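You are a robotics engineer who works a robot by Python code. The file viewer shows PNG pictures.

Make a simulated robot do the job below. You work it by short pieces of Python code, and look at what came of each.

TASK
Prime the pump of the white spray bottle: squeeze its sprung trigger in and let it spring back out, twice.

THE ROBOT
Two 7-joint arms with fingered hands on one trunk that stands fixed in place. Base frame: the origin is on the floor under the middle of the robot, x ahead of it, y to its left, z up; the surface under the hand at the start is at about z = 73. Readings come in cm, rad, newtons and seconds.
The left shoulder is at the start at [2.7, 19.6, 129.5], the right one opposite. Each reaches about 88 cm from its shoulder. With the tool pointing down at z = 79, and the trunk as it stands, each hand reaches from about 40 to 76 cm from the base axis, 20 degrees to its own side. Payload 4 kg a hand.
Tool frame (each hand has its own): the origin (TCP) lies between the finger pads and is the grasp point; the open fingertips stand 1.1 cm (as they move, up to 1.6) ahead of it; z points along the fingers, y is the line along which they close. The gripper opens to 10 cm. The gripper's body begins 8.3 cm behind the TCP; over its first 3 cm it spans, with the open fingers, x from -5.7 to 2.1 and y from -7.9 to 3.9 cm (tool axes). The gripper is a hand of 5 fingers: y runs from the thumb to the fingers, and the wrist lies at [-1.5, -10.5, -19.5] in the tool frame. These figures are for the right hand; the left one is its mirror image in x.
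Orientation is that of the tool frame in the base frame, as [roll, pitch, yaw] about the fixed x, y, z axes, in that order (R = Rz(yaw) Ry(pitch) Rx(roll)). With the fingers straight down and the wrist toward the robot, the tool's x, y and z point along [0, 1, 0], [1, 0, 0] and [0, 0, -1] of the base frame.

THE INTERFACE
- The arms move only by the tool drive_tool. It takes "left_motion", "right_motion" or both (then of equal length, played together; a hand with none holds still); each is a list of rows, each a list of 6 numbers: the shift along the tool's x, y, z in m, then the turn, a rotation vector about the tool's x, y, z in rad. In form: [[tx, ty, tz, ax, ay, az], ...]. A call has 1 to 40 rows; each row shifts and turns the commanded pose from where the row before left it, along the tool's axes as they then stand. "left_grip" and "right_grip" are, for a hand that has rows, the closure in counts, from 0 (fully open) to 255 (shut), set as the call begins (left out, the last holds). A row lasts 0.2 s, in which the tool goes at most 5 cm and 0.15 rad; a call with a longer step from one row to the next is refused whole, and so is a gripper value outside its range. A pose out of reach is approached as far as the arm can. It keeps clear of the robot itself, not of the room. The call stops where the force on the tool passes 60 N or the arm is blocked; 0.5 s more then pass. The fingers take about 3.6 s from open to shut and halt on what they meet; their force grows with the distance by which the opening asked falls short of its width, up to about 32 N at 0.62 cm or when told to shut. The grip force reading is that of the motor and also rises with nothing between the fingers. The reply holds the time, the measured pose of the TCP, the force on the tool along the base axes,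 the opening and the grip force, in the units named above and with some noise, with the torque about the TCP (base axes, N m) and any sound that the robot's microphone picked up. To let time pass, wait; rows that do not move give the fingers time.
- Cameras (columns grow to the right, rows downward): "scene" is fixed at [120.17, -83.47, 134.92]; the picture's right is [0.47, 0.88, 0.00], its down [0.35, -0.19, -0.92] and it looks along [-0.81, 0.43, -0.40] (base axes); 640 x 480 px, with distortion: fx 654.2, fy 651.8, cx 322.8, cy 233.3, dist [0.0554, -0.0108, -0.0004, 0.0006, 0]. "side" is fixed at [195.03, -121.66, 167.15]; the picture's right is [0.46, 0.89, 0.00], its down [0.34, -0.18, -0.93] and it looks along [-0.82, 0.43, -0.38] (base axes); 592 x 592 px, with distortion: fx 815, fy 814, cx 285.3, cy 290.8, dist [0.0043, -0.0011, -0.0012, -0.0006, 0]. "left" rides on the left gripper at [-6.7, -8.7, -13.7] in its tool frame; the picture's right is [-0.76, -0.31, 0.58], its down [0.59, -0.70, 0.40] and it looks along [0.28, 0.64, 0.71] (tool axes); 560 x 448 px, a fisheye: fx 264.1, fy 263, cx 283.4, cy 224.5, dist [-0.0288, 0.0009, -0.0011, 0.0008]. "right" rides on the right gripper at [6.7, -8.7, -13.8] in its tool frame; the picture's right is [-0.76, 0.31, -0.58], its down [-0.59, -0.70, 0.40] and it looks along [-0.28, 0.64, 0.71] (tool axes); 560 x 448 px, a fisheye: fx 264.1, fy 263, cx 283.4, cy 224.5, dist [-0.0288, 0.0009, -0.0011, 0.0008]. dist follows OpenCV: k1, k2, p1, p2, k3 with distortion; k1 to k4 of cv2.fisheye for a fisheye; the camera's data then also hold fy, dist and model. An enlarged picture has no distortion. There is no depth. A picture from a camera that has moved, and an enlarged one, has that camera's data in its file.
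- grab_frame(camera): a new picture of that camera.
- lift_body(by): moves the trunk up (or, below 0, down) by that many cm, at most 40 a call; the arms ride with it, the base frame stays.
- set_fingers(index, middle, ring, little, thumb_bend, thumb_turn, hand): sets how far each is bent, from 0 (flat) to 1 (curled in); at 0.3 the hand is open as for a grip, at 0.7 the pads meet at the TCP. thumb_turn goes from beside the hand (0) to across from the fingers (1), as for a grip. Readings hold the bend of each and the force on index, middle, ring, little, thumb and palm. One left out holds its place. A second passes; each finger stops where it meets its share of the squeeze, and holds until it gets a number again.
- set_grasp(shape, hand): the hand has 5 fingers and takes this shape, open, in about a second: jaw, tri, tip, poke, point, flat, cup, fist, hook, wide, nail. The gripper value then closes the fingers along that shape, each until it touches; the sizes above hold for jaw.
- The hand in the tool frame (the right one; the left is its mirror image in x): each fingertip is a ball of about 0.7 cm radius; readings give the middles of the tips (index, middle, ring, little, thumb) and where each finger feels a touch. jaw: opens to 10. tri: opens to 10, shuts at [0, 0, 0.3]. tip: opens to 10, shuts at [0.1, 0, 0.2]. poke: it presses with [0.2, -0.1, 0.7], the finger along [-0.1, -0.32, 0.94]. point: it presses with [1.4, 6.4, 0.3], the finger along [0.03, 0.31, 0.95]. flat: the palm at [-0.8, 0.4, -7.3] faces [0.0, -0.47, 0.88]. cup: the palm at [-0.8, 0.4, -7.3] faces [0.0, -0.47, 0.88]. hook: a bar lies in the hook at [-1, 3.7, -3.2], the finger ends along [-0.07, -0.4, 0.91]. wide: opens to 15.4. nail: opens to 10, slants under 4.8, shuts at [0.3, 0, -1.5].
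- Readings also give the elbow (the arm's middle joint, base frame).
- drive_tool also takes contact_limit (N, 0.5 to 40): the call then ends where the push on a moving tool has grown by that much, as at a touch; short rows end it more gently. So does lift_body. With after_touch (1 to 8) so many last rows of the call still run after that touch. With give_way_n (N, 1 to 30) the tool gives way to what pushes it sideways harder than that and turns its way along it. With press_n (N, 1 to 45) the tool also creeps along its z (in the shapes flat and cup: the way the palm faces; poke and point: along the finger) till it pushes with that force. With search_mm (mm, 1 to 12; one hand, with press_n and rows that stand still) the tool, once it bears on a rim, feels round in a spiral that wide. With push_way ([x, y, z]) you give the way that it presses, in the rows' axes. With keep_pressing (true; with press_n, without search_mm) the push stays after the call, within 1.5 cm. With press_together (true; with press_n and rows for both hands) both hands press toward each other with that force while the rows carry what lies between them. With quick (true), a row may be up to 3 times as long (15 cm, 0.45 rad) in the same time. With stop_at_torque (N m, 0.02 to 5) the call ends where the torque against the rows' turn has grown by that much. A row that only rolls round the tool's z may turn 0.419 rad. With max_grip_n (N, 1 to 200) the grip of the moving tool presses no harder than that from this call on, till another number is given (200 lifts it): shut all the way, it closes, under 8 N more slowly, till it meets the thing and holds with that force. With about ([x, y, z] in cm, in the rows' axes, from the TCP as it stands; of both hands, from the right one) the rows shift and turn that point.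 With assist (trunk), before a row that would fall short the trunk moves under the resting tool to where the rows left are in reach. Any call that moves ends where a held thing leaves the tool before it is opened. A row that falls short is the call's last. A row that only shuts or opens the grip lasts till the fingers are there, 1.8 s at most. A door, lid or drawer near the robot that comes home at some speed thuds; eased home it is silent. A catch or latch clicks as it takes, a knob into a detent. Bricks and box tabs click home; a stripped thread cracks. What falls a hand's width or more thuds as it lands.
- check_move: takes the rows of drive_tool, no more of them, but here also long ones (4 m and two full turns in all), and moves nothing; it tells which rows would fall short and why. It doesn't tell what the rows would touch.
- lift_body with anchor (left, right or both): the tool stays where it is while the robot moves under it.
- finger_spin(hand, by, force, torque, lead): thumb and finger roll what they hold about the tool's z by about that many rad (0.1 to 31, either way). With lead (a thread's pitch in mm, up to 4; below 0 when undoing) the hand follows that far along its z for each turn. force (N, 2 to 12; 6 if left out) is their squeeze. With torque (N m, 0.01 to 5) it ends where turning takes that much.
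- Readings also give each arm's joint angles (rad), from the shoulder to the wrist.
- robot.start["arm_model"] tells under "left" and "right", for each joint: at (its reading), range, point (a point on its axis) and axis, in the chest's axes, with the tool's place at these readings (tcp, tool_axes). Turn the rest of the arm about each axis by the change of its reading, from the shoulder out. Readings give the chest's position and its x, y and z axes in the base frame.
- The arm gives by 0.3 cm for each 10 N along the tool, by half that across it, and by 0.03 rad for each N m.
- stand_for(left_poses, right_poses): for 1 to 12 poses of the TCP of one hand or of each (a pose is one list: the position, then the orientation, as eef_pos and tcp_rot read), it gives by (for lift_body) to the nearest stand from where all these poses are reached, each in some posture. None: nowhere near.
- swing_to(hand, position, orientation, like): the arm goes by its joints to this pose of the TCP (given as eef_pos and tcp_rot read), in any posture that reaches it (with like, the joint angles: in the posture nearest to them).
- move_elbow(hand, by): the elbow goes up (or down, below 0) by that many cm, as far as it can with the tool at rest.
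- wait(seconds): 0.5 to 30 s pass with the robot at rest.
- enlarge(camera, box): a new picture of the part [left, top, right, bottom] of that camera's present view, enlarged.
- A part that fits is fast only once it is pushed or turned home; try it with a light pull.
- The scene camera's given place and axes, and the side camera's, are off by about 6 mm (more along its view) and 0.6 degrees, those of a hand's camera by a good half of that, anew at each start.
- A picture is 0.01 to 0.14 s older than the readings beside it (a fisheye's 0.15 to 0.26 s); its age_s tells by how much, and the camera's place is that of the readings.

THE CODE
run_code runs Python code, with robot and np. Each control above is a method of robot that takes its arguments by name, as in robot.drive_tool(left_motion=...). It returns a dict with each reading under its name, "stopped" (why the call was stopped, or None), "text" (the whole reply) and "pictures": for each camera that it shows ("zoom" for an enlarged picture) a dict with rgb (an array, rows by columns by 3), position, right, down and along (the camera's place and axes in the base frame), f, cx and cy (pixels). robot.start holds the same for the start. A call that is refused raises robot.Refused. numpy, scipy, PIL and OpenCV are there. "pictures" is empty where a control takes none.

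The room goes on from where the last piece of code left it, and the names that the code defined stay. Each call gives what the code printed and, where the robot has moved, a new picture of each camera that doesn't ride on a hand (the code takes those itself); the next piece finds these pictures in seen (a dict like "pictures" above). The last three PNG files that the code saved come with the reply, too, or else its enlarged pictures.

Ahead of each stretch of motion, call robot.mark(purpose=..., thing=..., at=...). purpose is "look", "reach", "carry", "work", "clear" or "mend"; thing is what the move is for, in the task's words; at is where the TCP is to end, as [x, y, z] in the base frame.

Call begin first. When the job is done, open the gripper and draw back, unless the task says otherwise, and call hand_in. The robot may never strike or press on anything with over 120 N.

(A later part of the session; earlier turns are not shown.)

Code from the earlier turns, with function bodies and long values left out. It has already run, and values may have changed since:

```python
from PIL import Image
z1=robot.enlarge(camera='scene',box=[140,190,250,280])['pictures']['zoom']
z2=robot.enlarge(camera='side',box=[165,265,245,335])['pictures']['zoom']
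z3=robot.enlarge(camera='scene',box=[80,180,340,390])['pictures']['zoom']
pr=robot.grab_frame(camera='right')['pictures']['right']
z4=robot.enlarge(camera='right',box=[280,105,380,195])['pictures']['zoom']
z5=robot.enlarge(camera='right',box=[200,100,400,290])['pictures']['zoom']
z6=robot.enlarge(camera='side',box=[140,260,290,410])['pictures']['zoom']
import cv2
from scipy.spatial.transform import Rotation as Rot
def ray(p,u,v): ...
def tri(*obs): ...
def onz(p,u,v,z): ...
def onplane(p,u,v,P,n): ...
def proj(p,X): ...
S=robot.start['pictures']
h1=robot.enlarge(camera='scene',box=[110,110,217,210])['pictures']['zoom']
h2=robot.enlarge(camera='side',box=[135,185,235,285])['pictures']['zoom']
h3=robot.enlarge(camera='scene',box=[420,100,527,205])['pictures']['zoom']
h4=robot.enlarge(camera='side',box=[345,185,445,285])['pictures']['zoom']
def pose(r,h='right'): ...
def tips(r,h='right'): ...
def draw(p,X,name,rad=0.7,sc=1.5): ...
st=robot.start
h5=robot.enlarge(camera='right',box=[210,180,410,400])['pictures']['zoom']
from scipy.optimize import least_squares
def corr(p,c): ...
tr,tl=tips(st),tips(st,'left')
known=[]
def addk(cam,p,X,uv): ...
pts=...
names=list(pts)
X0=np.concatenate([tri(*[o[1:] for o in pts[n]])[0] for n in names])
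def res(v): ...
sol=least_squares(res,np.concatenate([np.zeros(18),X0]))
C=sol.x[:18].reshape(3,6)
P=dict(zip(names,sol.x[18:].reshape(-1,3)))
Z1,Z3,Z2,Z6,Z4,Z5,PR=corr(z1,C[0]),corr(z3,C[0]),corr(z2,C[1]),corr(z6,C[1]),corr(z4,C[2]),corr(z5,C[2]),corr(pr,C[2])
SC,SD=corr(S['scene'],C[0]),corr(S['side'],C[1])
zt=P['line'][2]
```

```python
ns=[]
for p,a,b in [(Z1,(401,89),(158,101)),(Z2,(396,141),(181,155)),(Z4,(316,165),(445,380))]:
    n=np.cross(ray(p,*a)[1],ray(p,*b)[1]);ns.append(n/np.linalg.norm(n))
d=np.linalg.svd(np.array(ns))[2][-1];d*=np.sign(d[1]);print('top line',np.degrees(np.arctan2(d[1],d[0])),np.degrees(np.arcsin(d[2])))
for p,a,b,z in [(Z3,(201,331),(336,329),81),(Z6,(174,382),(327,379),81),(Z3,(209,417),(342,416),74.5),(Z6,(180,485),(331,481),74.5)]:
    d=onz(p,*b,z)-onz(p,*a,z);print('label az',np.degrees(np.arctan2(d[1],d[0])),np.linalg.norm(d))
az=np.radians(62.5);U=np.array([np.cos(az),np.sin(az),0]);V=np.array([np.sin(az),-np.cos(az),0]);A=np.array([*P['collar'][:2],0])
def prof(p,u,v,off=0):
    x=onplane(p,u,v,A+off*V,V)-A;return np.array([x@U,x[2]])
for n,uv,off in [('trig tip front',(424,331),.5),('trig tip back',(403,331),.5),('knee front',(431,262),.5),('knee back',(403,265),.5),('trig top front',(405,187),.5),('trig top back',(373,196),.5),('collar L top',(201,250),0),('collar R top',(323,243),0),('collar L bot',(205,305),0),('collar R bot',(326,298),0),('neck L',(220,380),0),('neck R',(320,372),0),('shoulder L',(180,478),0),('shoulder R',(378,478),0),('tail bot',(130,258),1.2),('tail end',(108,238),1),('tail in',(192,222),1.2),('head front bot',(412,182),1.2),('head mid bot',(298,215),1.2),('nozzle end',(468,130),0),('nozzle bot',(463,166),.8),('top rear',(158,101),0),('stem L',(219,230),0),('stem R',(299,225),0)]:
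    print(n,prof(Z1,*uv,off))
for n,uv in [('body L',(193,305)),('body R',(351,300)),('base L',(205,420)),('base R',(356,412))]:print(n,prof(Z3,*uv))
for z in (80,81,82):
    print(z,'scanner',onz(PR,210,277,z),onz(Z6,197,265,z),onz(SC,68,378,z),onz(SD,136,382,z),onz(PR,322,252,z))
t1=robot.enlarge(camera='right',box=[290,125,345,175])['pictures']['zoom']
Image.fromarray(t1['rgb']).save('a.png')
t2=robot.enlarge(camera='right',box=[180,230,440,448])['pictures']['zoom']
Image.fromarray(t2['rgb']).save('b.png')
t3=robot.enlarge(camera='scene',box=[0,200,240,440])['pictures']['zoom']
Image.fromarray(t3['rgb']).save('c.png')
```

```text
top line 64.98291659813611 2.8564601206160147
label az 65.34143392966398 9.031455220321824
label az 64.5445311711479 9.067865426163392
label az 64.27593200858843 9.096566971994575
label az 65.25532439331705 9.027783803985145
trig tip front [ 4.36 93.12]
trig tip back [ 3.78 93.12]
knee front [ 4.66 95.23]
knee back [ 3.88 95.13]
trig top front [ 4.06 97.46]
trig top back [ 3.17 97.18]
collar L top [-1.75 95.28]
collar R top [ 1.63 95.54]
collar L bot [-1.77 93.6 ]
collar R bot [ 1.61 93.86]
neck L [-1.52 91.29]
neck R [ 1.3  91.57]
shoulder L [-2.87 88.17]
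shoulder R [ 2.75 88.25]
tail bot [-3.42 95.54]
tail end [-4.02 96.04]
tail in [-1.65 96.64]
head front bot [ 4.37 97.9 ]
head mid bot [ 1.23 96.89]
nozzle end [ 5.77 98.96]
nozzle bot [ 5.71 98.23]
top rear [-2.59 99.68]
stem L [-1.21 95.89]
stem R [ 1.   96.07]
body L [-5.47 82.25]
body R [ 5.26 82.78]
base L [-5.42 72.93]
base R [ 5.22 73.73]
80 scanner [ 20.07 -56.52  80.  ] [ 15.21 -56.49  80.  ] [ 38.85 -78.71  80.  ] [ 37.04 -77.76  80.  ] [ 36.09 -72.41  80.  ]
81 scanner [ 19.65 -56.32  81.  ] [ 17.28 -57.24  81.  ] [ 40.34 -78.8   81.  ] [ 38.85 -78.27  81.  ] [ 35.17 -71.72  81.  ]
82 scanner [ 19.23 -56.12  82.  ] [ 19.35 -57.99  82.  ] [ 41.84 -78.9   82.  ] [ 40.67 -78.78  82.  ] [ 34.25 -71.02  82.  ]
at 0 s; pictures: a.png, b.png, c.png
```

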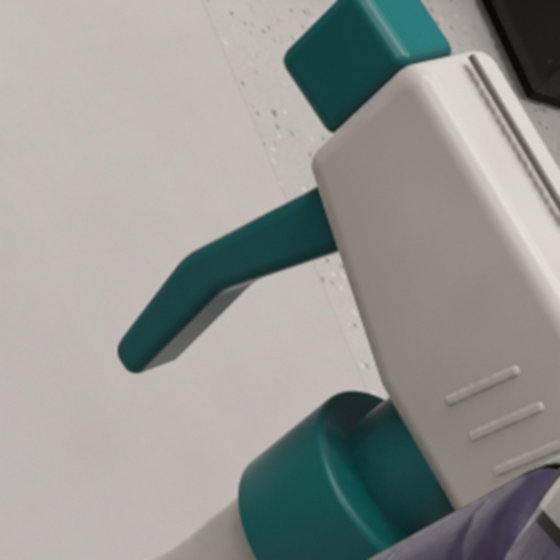

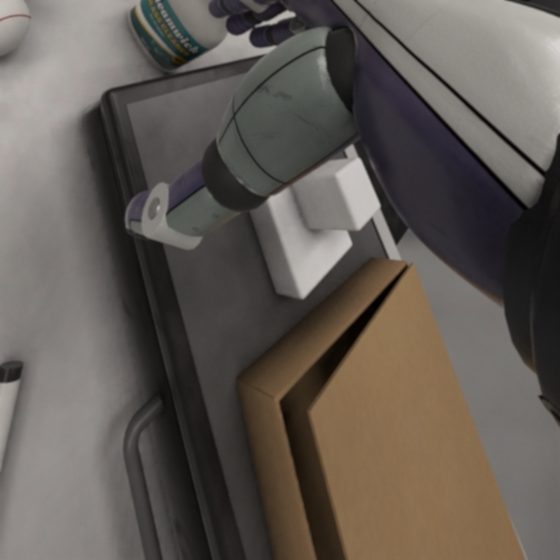

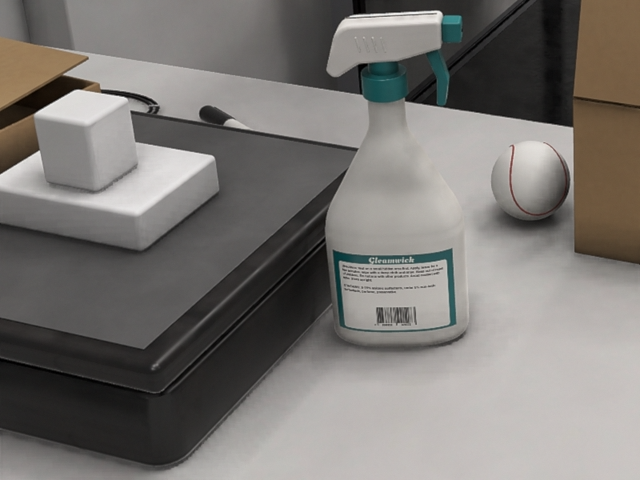

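```python
print('cart corner',tri((SC,495,188),(SD,436,236)))
az=np.radians(64.3);U=np.array([np.cos(az),np.sin(az),0]);V=np.array([np.sin(az),-np.cos(az),0]);Zv=np.array([0,0,1.])
def Rt(t):
    t=np.radians(t);z=-np.cos(t)*Zv+np.sin(t)*V;return np.stack([np.cross(U,z),U,z],1)
def rows_from(p0,R0,poses):
    rows=[]
    for p,R in poses:
        rows.append([*(R0.T@(p-p0)/100),*Rot.from_matrix(R0.T@R).as_rotvec()]);p0,R0=p,R
    return [[float(a) for a in r] for r in rows]
def path(p0,R0,p1,R1,n,ctrl=None):
    rv=Rot.from_matrix(R0.T@R1).as_rotvec();out=[]
    for i in range(1,n+1):
        s=i/n;s=s*s*(3-2*s)
        p=p0+(p1-p0)*s if ctrl is None else (1-s)**2*p0+2*s*(1-s)*ctrl+s*s*p1
        out.append((p,R0@Rot.from_rotvec(rv*s).as_matrix()))
    return out
am=st['arm_model']['right']
def fk(q,r=st):
    Rc=np.array(r['chest axes']).T;pc=np.array(r['chest position'])
    R=np.eye(3);t=np.zeros(3);J=[]
    for i in range(7):
        pt=np.array(am['point'][i]);ax=np.array(am['axis'][i])
        J.append(pc+Rc@(R@pt+t))
        Ri=Rot.from_rotvec(ax/np.linalg.norm(ax)*(q[i]-am['at'][i])).as_matrix()
        t=R@(pt-Ri@pt)+t;R=R@Ri
    return pc+Rc@(R@np.array(am['tcp'])+t),Rc@R@np.array(am['tool_axes']).T,np.array(J)
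def ik(p,R,q0):
    lo,hi=np.array(am['range']).T
    def f(q):
        a,B,_=fk(q);return np.r_[(a-p),30*Rot.from_matrix(B.T@R).as_rotvec(),0.5*(q-q0)]
    s=least_squares(f,np.clip(q0,lo+1e-4,hi-1e-4),bounds=(lo,hi));return s.x,np.linalg.norm(s.fun[:6])
p0,R0=pose(st)
print(fk(st['right_joint angles'])[0],p0)
for t in (90,80,70):
    R1=Rt(t);G=A+1.3*U+94.2*Zv;pre=G-6*R1[:,2]
    ps=path(p0,R0,pre,R1,21,ctrl=pre-5*R1[:,2])+path(pre,R1,G,R1,6)
    q=np.array(st['right_joint angles'])
    for i,(p,R) in enumerate(ps):
        q,e=ik(p,R,q)
        if i in(6,10,14,20,26):J=fk(q)[2];print(t,i,q,round(e,2),'elbow',J[3],'wrist',J[5])
    print(robot.check_move(right_motion=rows_from(p0,R0,ps))['text'])
```

```text
cart corner (array([ 2.07, 30.  , 83.2 ]), array([3.87, 3.87]))
[ 14.96 -56.59  98.49] [ 15.08 -56.75  98.43]
90 6 [-0.64  0.27  1.19  2.12  1.27 -1.19 -1.1 ] 0.0 elbow [-16.32 -31.6  103.34] wrist [  4.74 -53.42 112.99]
90 10 [-0.54  0.13  1.12  2.04  1.46 -1.   -1.83] 0.01 elbow [-14.38 -26.86 100.42] wrist [  4.62 -51.69 106.32]
90 14 [-0.39  0.1   1.14  1.82  1.76 -1.11 -2.61] 0.0 elbow [ -9.92 -25.69  97.99] wrist [  5.21 -53.63  99.79]
90 20 [ 0.03  0.08  1.47  1.61  1.57 -1.66 -3.  ] 0.75 elbow [  3.22 -25.42  95.55] wrist [  6.51 -57.06  96.41]
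90 26 [ 0.04  0.18  1.32  1.5   1.57 -1.51 -3.  ] 1.18 elbow [  4.09 -28.66  96.3 ] wrist [ 11.91 -59.5   96.84]
right hand would fall short: row 24, 26 (row 24: joint 7 at its end (1 is at the shoulder); short by 1.5 cm and 0.017 rad; another posture of the arm reaches the last pose; with assist the robot looks for a place from which the rows are in reach)
right fingertips at the last pose, as now bent (base frame): [[36.3, -53.6, 93.7], [36.8, -53.6, 95.4], [36.4, -53.4, 97.1], [34.3, -52.9, 98.6], [31.7, -63.9, 94.3]]
80 6 [-0.65  0.32  1.2   2.11  1.29 -1.24 -1.05] 0.0 elbow [-16.18 -33.12 103.98] wrist [  5.3  -54.21 114.31]
80 10 [-0.57  0.21  1.13  2.07  1.42 -1.06 -1.67] 0.0 elbow [-14.73 -29.54 101.44] wrist [  5.57 -52.81 109.14]
80 14 [-0.45  0.18  1.12  1.9   1.67 -1.1  -2.37] 0.0 elbow [-11.49 -28.33  99.3 ] wrist [  6.13 -54.46 103.77]
80 20 [-0.36  0.22  1.12  1.7   1.82 -1.25 -2.84] 0.0 elbow [ -8.39 -29.68  98.45] wrist [  7.08 -57.44 100.1 ]
80 26 [-0.24  0.32  1.05  1.54  1.77 -1.21 -2.87] 0.0 elbow [ -4.16 -32.84  98.43] wrist [ 12.41 -60.    99.06]
every row is in reach
right fingertips at the last pose, as now bent (base frame): [[36.2, -53.6, 93.7], [36.9, -53.7, 95.3], [36.8, -53.7, 97.0], [35.0, -53.2, 98.9], [31.7, -63.9, 94.2]]
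70 6 [-0.65  0.37  1.21  2.1   1.31 -1.29 -1.  ] 0.0 elbow [-15.88 -34.7  104.67] wrist [  6.01 -55.06 115.56]
70 10 [-0.59  0.3   1.14  2.07  1.4  -1.14 -1.52] 0.0 elbow [-14.6  -32.44 102.56] wrist [  6.84 -54.07 111.78]
70 14 [-0.5   0.28  1.1   1.94  1.59 -1.13 -2.13] 0.0 elbow [-12.25 -31.56 100.81] wrist [  7.57 -55.53 107.52]
70 20 [-0.42  0.3   1.09  1.78  1.72 -1.23 -2.58] 0.0 elbow [ -9.8  -32.27  99.97] wrist [  8.35 -58.05 104.33]
70 26 [-0.29  0.39  1.    1.6   1.68 -1.19 -2.63] 0.0 elbow [ -5.45 -35.    99.76] wrist [ 13.43 -60.49 102.27]
every row is in reach
right fingertips at the last pose, as now bent (base frame): [[36.1, -53.5, 93.7], [37.1, -53.8, 95.2], [37.3, -53.9, 96.9], [35.8, -53.6, 99.0], [31.7, -63.9, 94.2]]
at 0 s; pictures: scene, side
```

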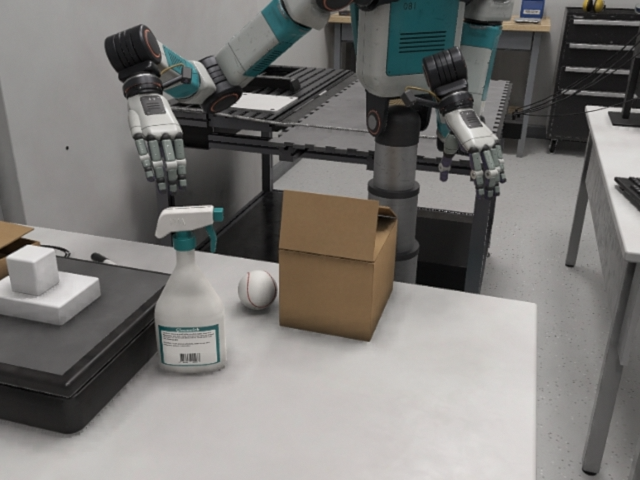

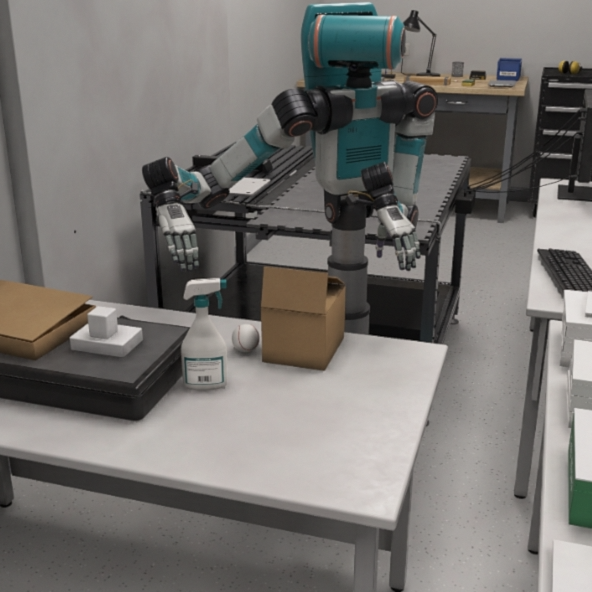

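```python
R1=Rt(80);G=A+1.3*U+94.15*Zv;pre=G-5*R1[:,2]
ps=path(p0,R0,pre,R1,19,ctrl=pre-5*R1[:,2])
ft=np.array(st['right_fingertips'])
print('closest tips to the bottle plane',max(((p+ft@R.T-A)@V).max() for p,R in ps))
rows=rows_from(p0,R0,ps);print(max(np.linalg.norm(r[3:]) for r in rows))
ck=robot.check_move(right_motion=rows)['text'];print(ck)
if 'every row is in reach' in ck:
    robot.mark(purpose='reach',thing='trigger of the white spray bottle',at=[float(a) for a in G])
    r1=robot.drive_tool(right_motion=rows,right_grip=0);print(r1['text'])
    f1=robot.grab_frame(camera='right')['pictures']['right']
    Image.fromarray(f1['rgb']).resize((1120,896),Image.LANCZOS).save('a.png')
    s1=robot.enlarge(camera='scene',box=[130,180,250,280])['pictures']['zoom']
    draw(corr(s1,C[0]),tips(r1),'b.png')
```

```text
closest tips to the bottle plane -4.284652835441919
0.13649964802002842
every row is in reach
right fingertips at the last pose, as now bent (base frame): [[31.8, -51.5, 94.5], [32.5, -51.6, 96.1], [32.4, -51.6, 97.9], [30.6, -51.1, 99.7], [27.3, -61.8, 95.0]]
time: 4.1
left_eef_pos: [30.73, -5.83, 94.33]
left_tcp_rot: [-3.139, -0.001, 1.571]
left_wrist_force: [-1.2, -0.3, 0.1]
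left_ft_torque: [-0.02, 0.0, 0.02]
left_gripper_width: 9.98
left_gripper_force: 0.0
left_shape: jaw
left_bend: [0.3, 0.3, 0.3, 0.3, 0.3, 0.98]
left_finger forces: [0.1, 0.0, 0.1, 0.0, 0.0, 0.1]
left_fingertips: [[-0.59, 5.47, -0.05], [1.09, 5.77, 0.39], [2.81, 5.77, 0.02], [4.31, 5.25, -2.1], [0.02, -5.92, 0.26]]
left_joint angles: [-0.009, -0.049, -0.909, 2.271, -0.56, -1.805, 0.628]
left_elbow: [3.45, 15.5, 95.48]
right_eef_pos: [29.52, -56.44, 95.01]
right_tcp_rot: [3.097, 1.398, 2.651]
right_wrist_force: [-0.1, 0.3, 0.1]
right_ft_torque: [0.0, -0.02, 0.03]
right_gripper_width: 9.97
right_gripper_force: 0.0
right_shape: jaw
right_bend: [0.3, 0.3, 0.3, 0.3, 0.3, 0.98]
right_finger forces: [0.0, 0.0, 0.1, 0.0, 0.0, 0.0]
right_fingertips: [[0.63, 5.53, 0.01], [-1.13, 5.67, 0.45], [-2.81, 5.63, -0.01], [-4.3, 5.29, -2.07], [0.02, -5.86, 0.3]]
right_joint angles: [-0.367, 0.243, 1.093, 1.679, 1.841, -1.223, -2.855]
right_elbow: [-8.53, -30.51, 98.63]
right joints allow a turn about the tool's z of: [2.094, -3.84]
trunk travel left (down, up): [-49.2, 25.5]
chest position: [0.63, 0.02, 129.52]
chest axes: [[0.9997, 0.0002, -0.0231], [-0.0002, 1.0, 0.0002], [0.0231, -0.0002, 0.9997]]
at 4 s; pictures: scene, side, a.png, b.png
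```

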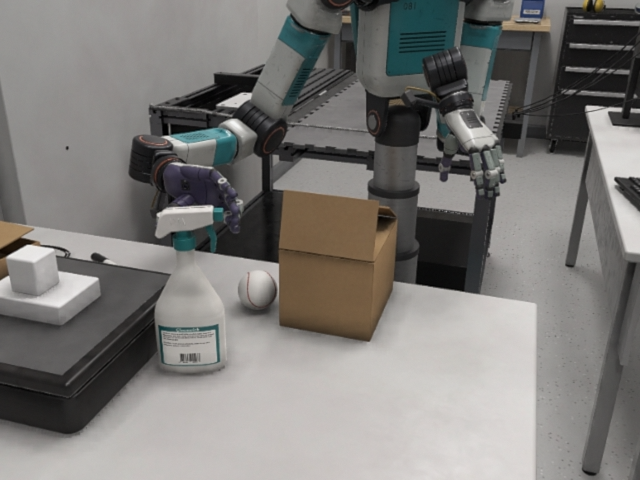

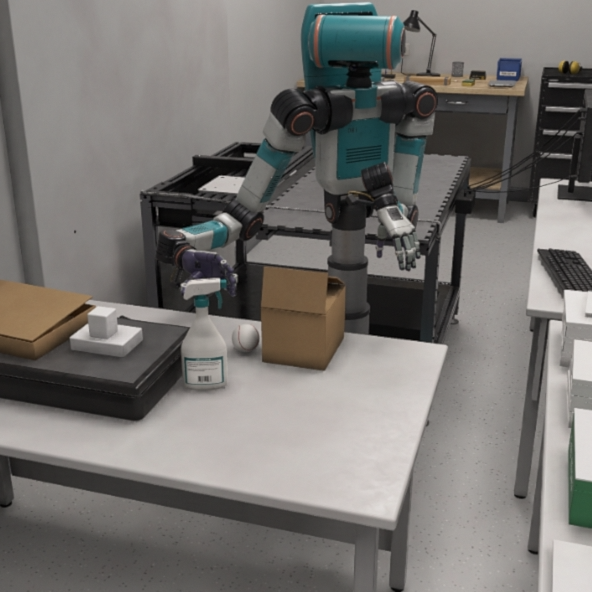

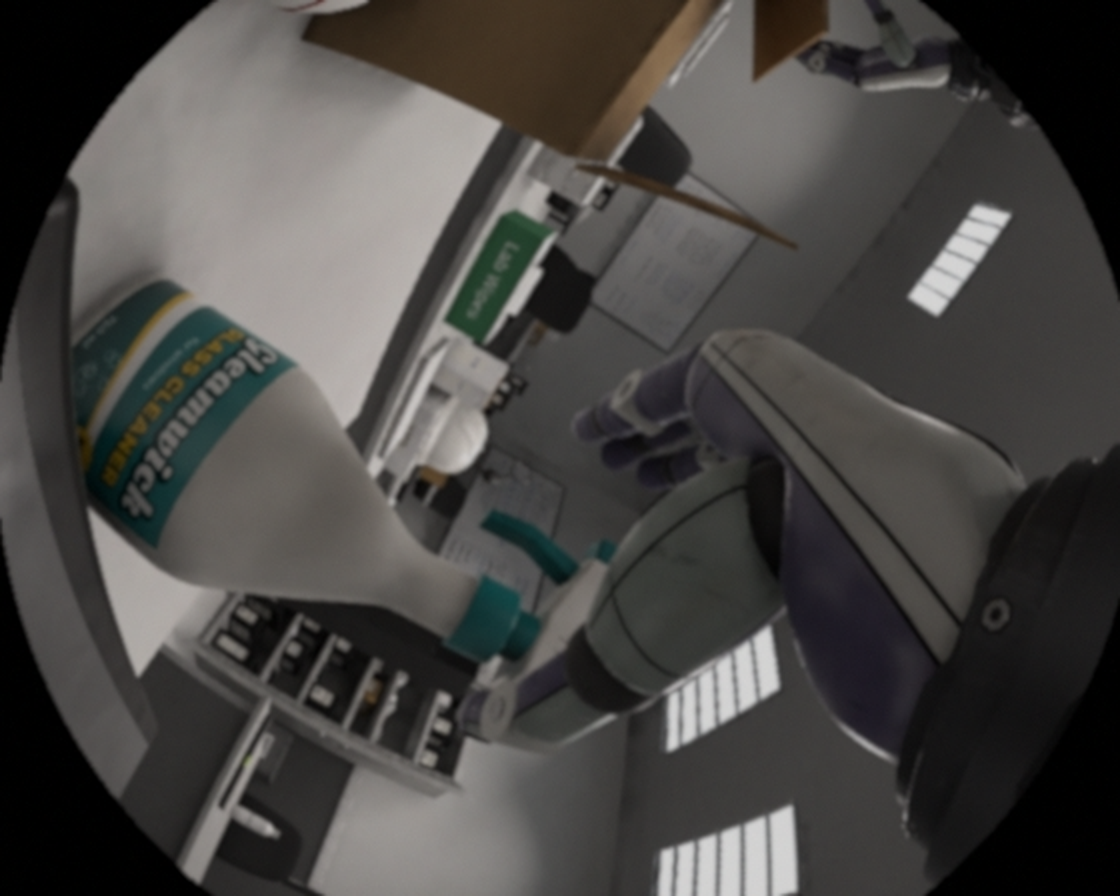

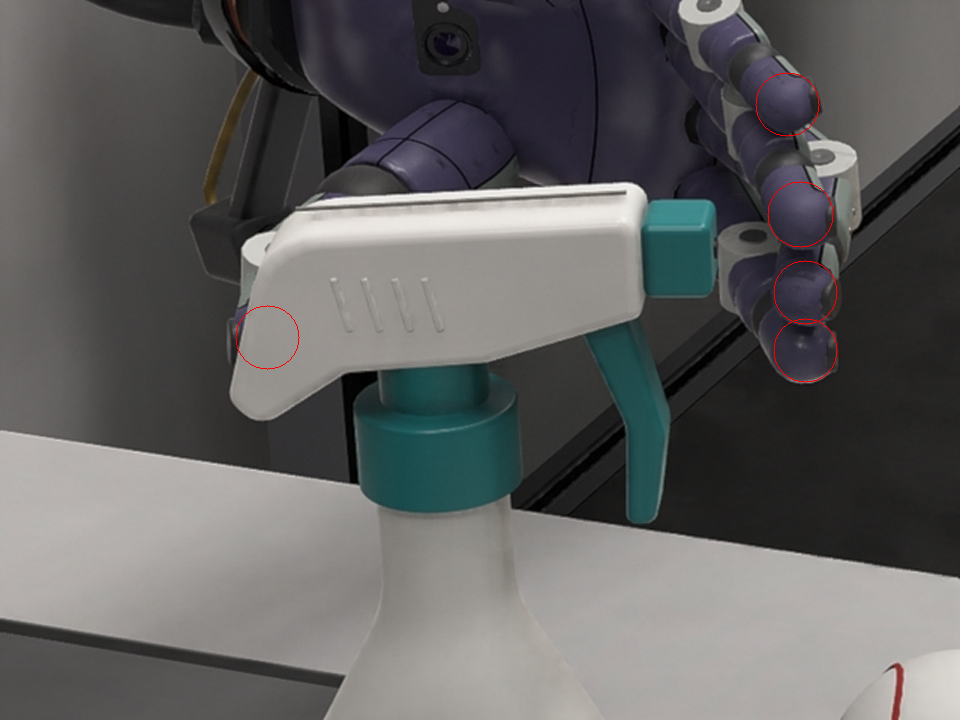

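```python
def corr_hand(p,r,c):
    R=pose(r)[1]@pose(st)[1].T
    return corr(p,np.r_[R@c[:3],R@c[3:]])
g1=robot.enlarge(camera='right',box=[185,225,325,365])['pictures']['zoom']
G1=corr_hand(g1,r1,C[2])
def B(u,v,z):return A+u*U+v*V+z*Zv
def model():
    th=np.linspace(0,2*np.pi,40);L=[]
    for r,z in[(1.68,93.75),(1.68,95.45),(1.4,91.5)]:L.append(np.array([B(r*np.cos(a),r*np.sin(a),z) for a in th]))
    for v in(-.55,.55):L.append(np.array([B(u,v,z) for u,z in[(4.0,97.46),(4.6,95.2),(4.3,92.95),(3.78,92.95),(3.88,95.13),(3.17,97.18)]]))
    for v in(-1.2,1.2):L.append(np.array([B(u,v,z) for u,z in[(-4.02,96.04),(-3.42,95.54),(-1.65,96.64),(1.23,96.89),(4.37,97.9)]]))
    return L
def overlay(p,name,r=None,sc=1.6):
    im=cv2.resize(p['rgb'],None,fx=sc,fy=sc,interpolation=cv2.INTER_CUBIC)
    for l in model():cv2.polylines(im,[np.round((proj(p,l)+.5)*sc).astype(np.int32)],False,(255,255,0),1)
    if r is not None:
        for x,uv in zip(tips(r),proj(p,tips(r))):cv2.circle(im,tuple(int(a) for a in np.round((uv+.5)*sc)),int(sc*.7*p['f']/((x-p['position'])@p['along'])),(255,0,0),1)
    Image.fromarray(im).save(name)
overlay(G1,'a.png');overlay(Z4,'b.png');overlay(corr(s1,C[0]),'c.png')
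```

```text
at 4 s; pictures: a.png, b.png, c.png
```

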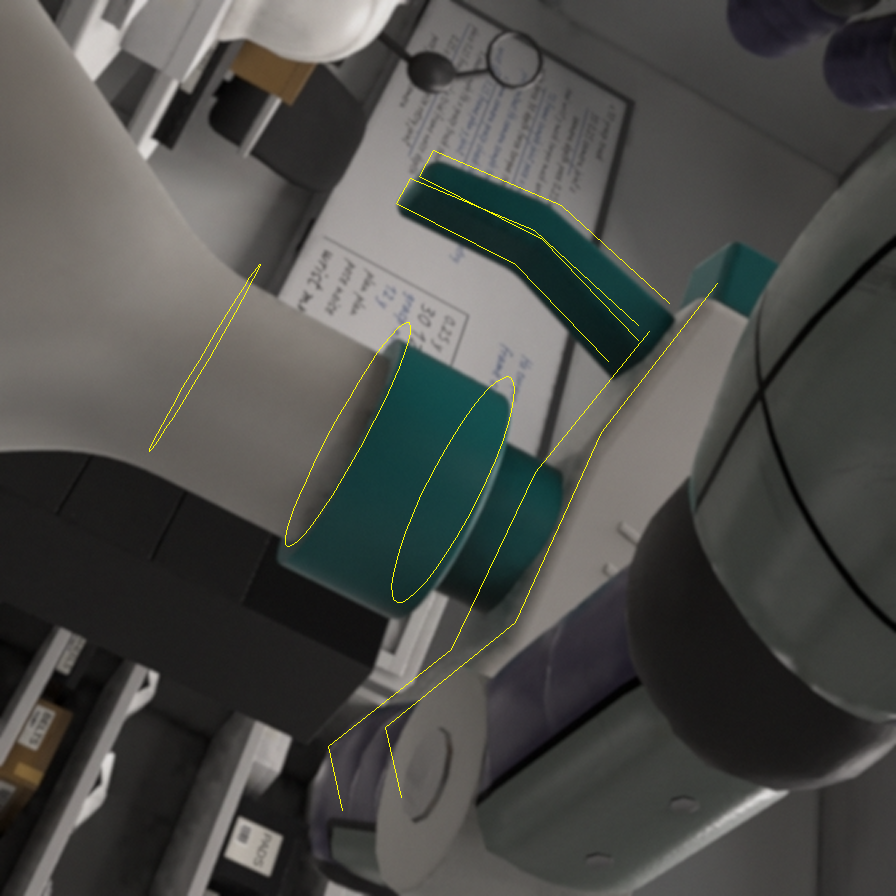

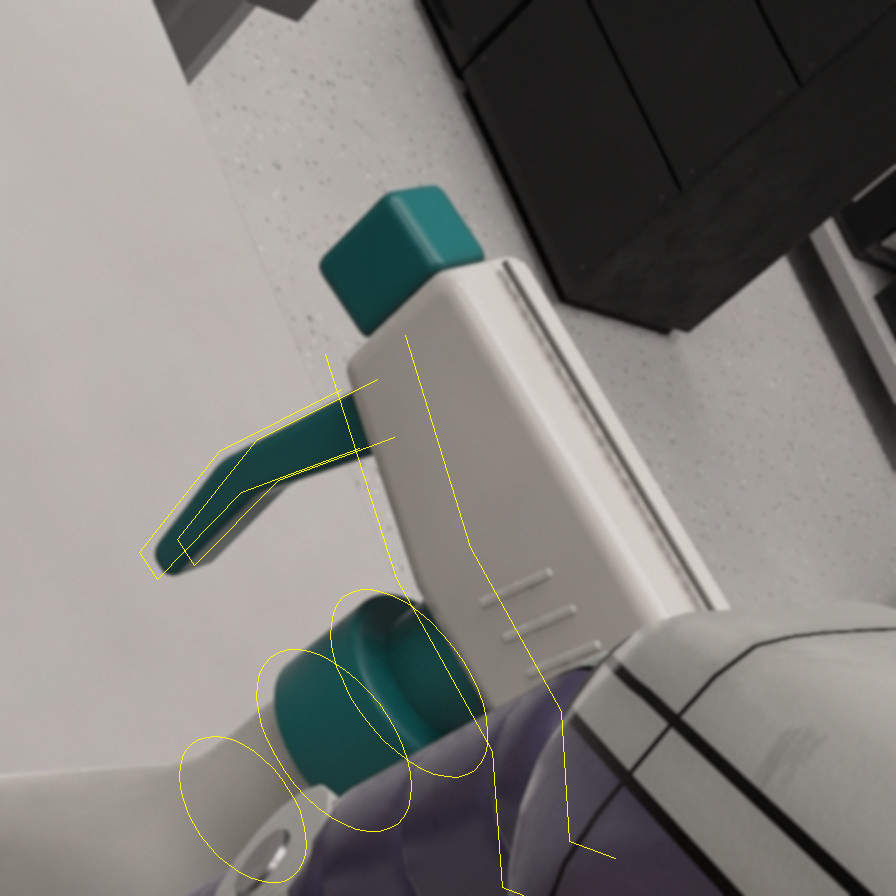

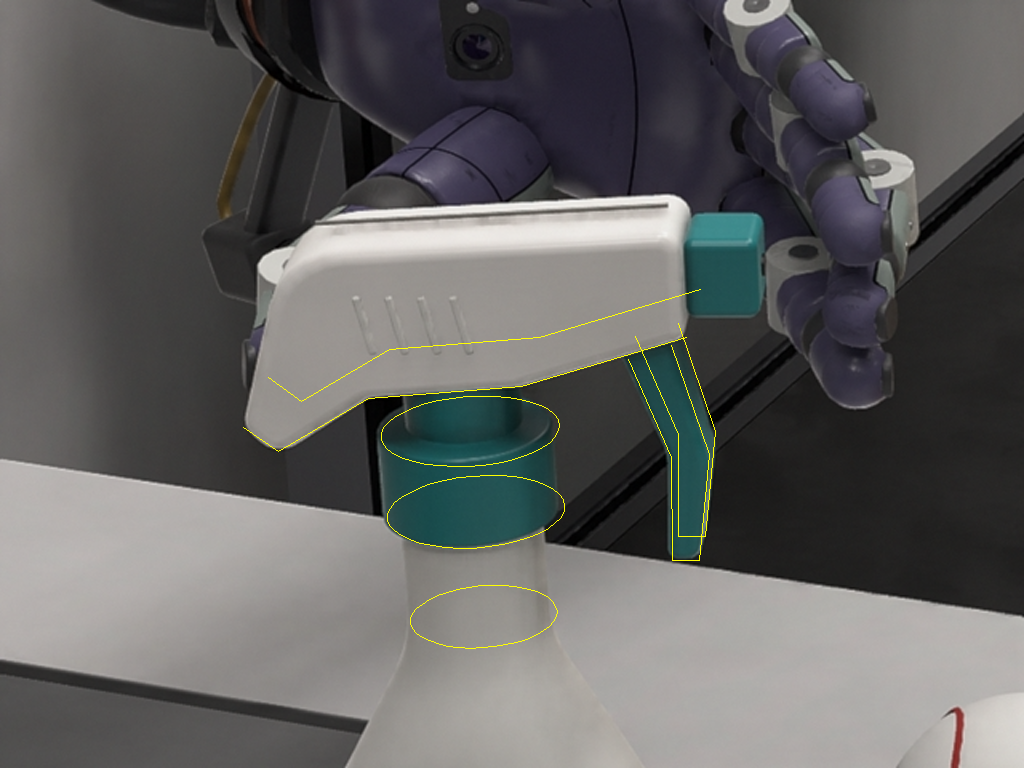

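```python
S1=corr(s1,C[0]);c0=B(0,0,94.6)
obs=[]
for p,d in[(G1,(-4,16)),(Z4,(14,6)),(S1,(-5,0))]:
    uv=proj(p,c0)[0]+np.array(d)/1.6;obs.append((p,*uv))
X,e=tri(*obs);d=X-c0;print(d@U,d@V,d[2],e)
X2,e=tri((G1,418/1.6,189/1.6),(Z4,178/1.6,562/1.6),(S1,685/1.6,547/1.6));d2=X2-X;print('tip',d2@U,d2@V,X2[2],e)
A=np.array([X[0],X[1],0]);dz=d[2]
def B(u,v,z):return A+u*U+v*V+(z+dz)*Zv
def loc(X):
    X=np.atleast_2d(X)-A;return np.stack([X@U,X@V,X[:,2]-dz],1)
overlay(G1,'a.png');overlay(Z4,'b.png')
print(loc(tips(r1)))
```

```text
-0.14993394288780443 0.14165081103885738 0.06461326841072434 [0.03 0.05 0.07]
tip 4.086758943105695 -0.030667917078742477 93.0554841167061 [0.06 0.06 0.07]
[[ 7.09 -5.31 94.37]
 [ 7.22 -4.58 96.02]
 [ 7.16 -4.74 97.76]
 [ 6.81 -6.52 99.58]
 [-4.31 -4.9  94.83]]
at 4 s; pictures: a.png, b.png
```

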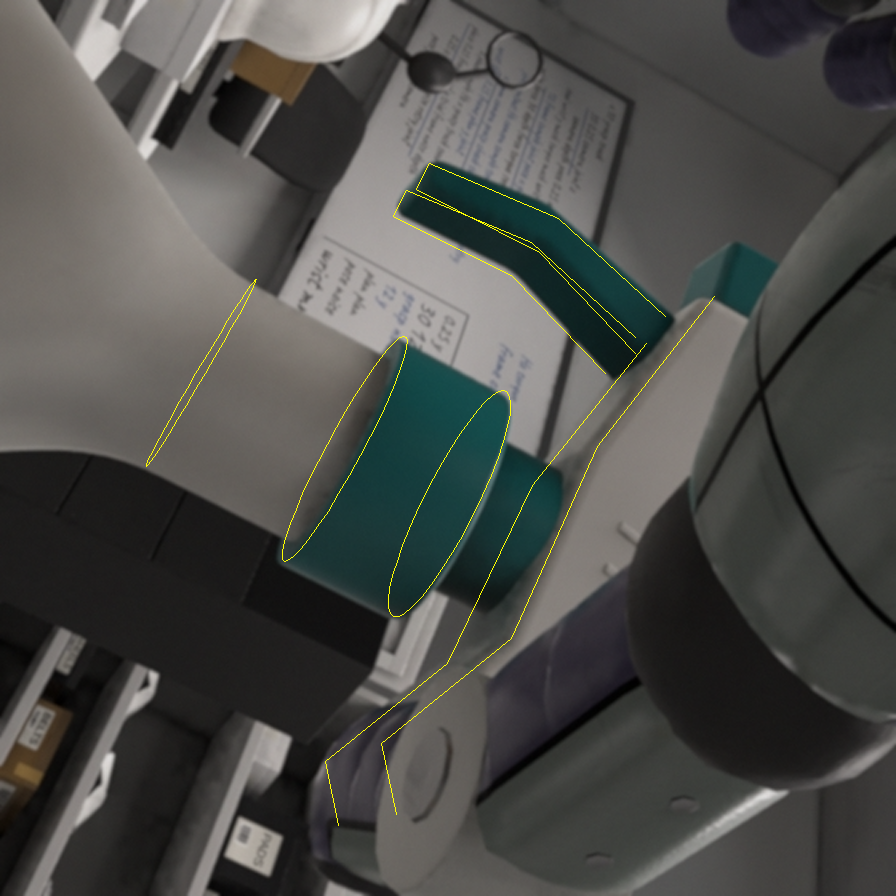

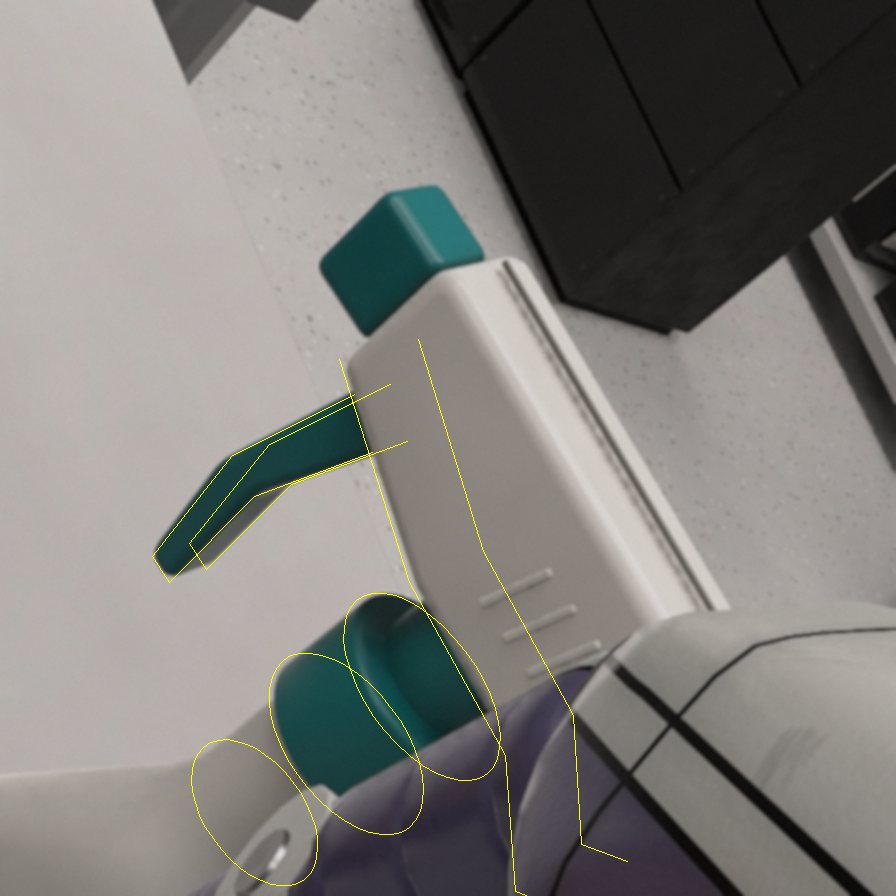

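```python
G=B(1.55,-0.25,94.2)
p1,Rm=pose(r1)
rows=rows_from(p1,Rm,path(p1,Rm,G,R1,6))
ck=robot.check_move(right_motion=rows)['text'];print(ck)
def show(r):
    for k in r:
        if k.startswith('right_') or k in('time','stopped') or 'sound' in k:print(k,r[k])
    print('tcp local',loc(pose(r)[0]));print('tips local',loc(tips(r)))
def look(r):
    g=robot.enlarge(camera='right',box=[205,180,355,330])['pictures']['zoom']
    s=robot.enlarge(camera='scene',box=[130,180,250,280])['pictures']['zoom']
    g=corr_hand(g,r,C[2]);s=corr(s,C[0])
    overlay(g,'a.png',r);overlay(s,'b.png',r);return g,s
if 'every row is in reach' in ck:
    robot.mark(purpose='reach',thing='trigger of the white spray bottle',at=[float(a) for a in G])
    r2=robot.drive_tool(right_motion=rows);show(r2);g2,s2=look(r2)
```

```text
every row is in reach
right fingertips at the last pose, as now bent (base frame): [[36.3, -53.6, 93.7], [37.0, -53.7, 95.3], [36.9, -53.7, 97.1], [35.1, -53.3, 98.9], [31.7, -64.0, 94.3]]
stopped None
time 5.7
right_eef_pos [33.83, -58.64, 94.27]
right_tcp_rot [-3.109, 1.397, 2.728]
right_wrist_force [-1.2, -0.1, -0.3]
right_ft_torque [-0.02, 0.04, -0.02]
right_gripper_width 9.97
right_gripper_force 0.1
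right_shape jaw
right_bend [0.3, 0.3, 0.3, 0.3, 0.3, 0.98]
right_finger forces [0.0, 0.0, 0.0, 0.0, 0.1, 0.0]
right_fingertips [[0.63, 5.53, 0.01], [-1.13, 5.67, 0.45], [-2.81, 5.63, -0.01], [-4.3, 5.29, -2.07], [0.02, -5.86, 0.3]]
right_joint angles [-0.265, 0.328, 1.03, 1.553, 1.794, -1.192, -2.871]
right_elbow [-4.91, -33.14, 98.78]
tcp local [[ 1.44 -0.37 94.21]]
tips local [[ 6.97 -0.48 93.55]
 [ 7.12  0.25 95.21]
 [ 7.09  0.09 96.94]
 [ 6.75 -1.68 98.77]
 [-4.42 -0.06 94.17]]
at 6 s; pictures: scene, side, a.png, b.png
```

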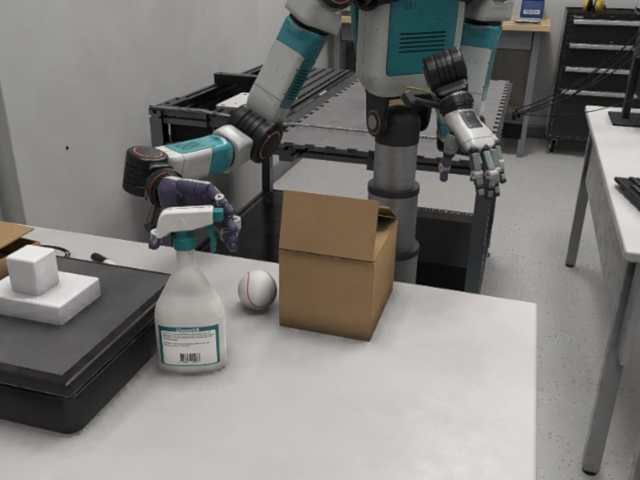

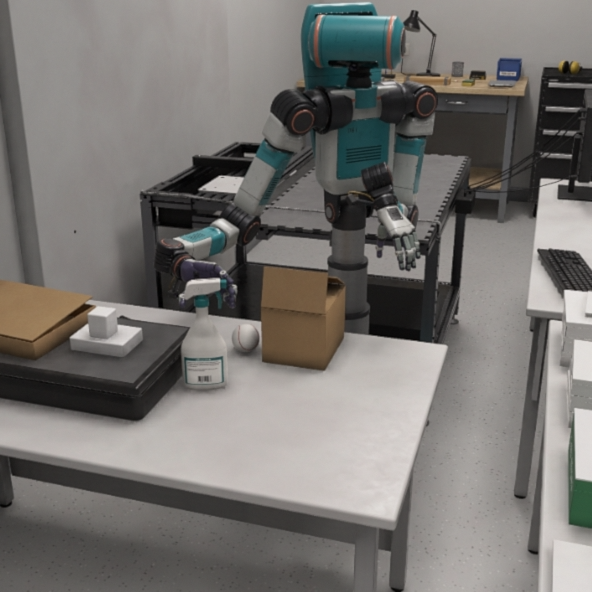

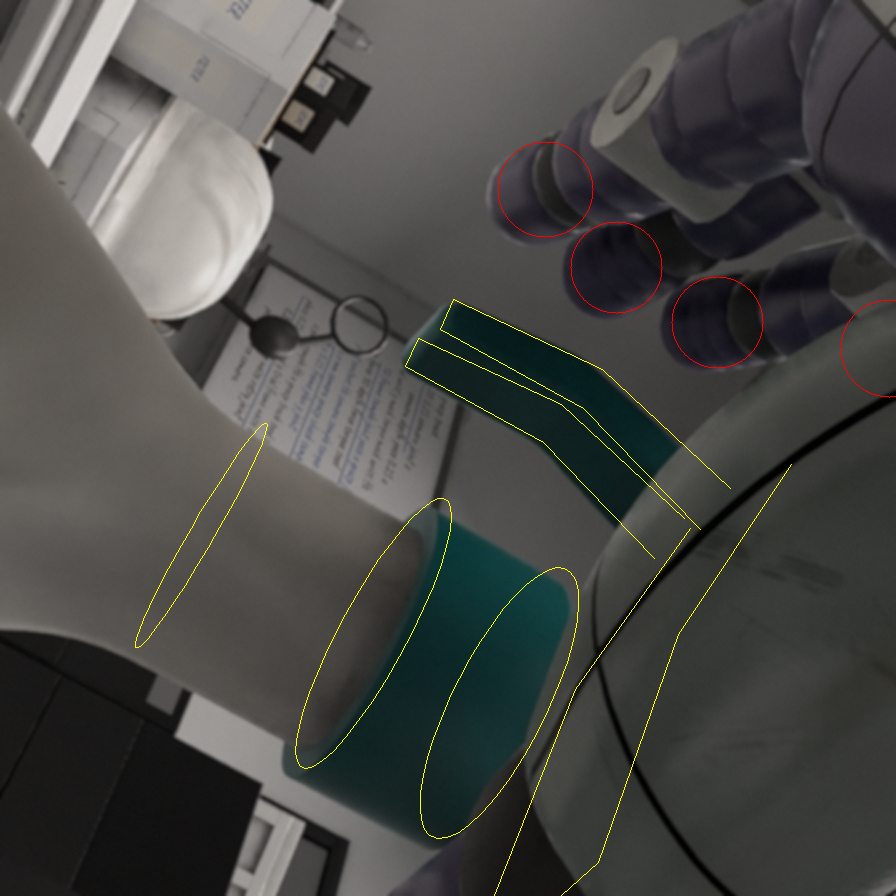

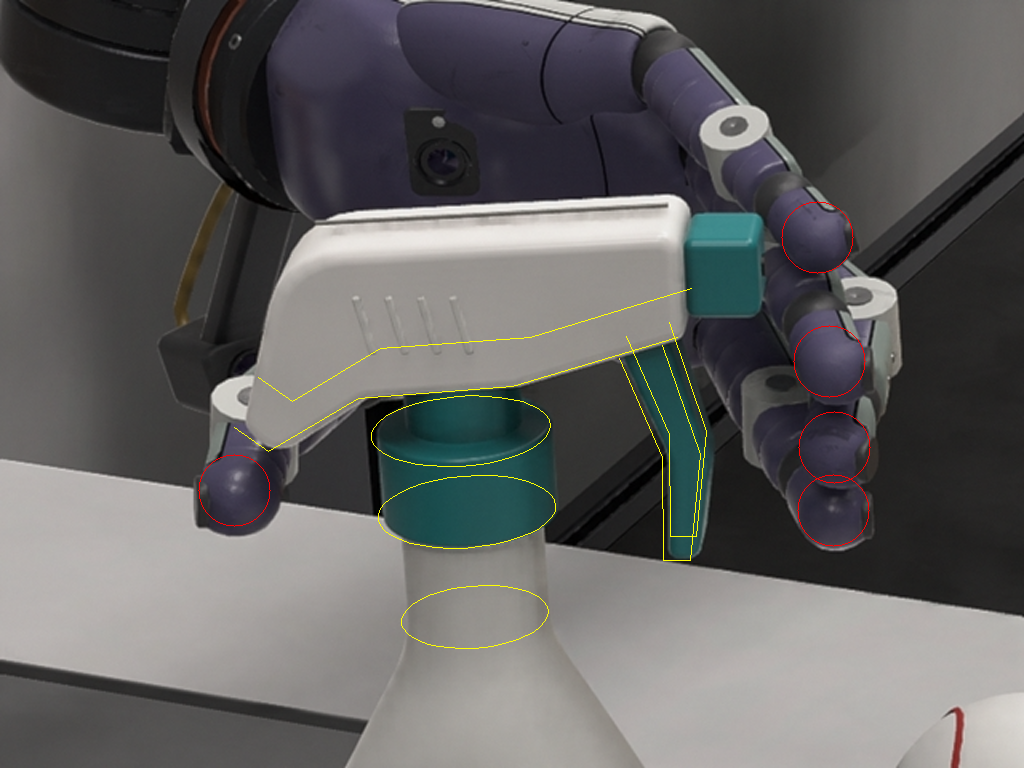

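```python
r3=robot.set_fingers(hand='right',index=0.445,middle=0.435,thumb_bend=0.44)
show(r3);g3,s3=look(r3)
```

```text
stopped None
time 6.6
right_eef_pos [33.82, -58.63, 94.31]
right_tcp_rot [-3.109, 1.397, 2.728]
right_wrist_force [-0.8, -0.6, 0.1]
right_mean force [-0.1, -0.16, -0.12]
right_ft_torque [-0.02, -0.02, -0.01]
right_gripper_width 6.52
right_gripper_force 0.0
right_shape fingers
right_bend [0.43, 0.43, 0.3, 0.3, 0.41, 0.98]
right_finger forces [0.1, 0.0, 0.1, 0.0, 0.0, 0.1]
right_fingertips [[0.49, 3.94, 0.47], [-1.16, 4.1, 0.45], [-2.81, 5.63, -0.01], [-4.3, 5.29, -2.07], [0.35, -4.05, 0.24]]
right_joint angles [-0.267, 0.328, 1.03, 1.553, 1.794, -1.192, -2.871]
right_elbow [-4.91, -33.14, 98.78]
tcp local [[ 1.44 -0.38 94.25]]
tips local [[ 5.38 -0.01 93.66]
 [ 5.55  0.25 95.29]
 [ 7.09  0.08 96.98]
 [ 6.76 -1.69 98.81]
 [-2.61 -0.19 93.88]]
at 7 s; pictures: scene, side, a.png, b.png
```

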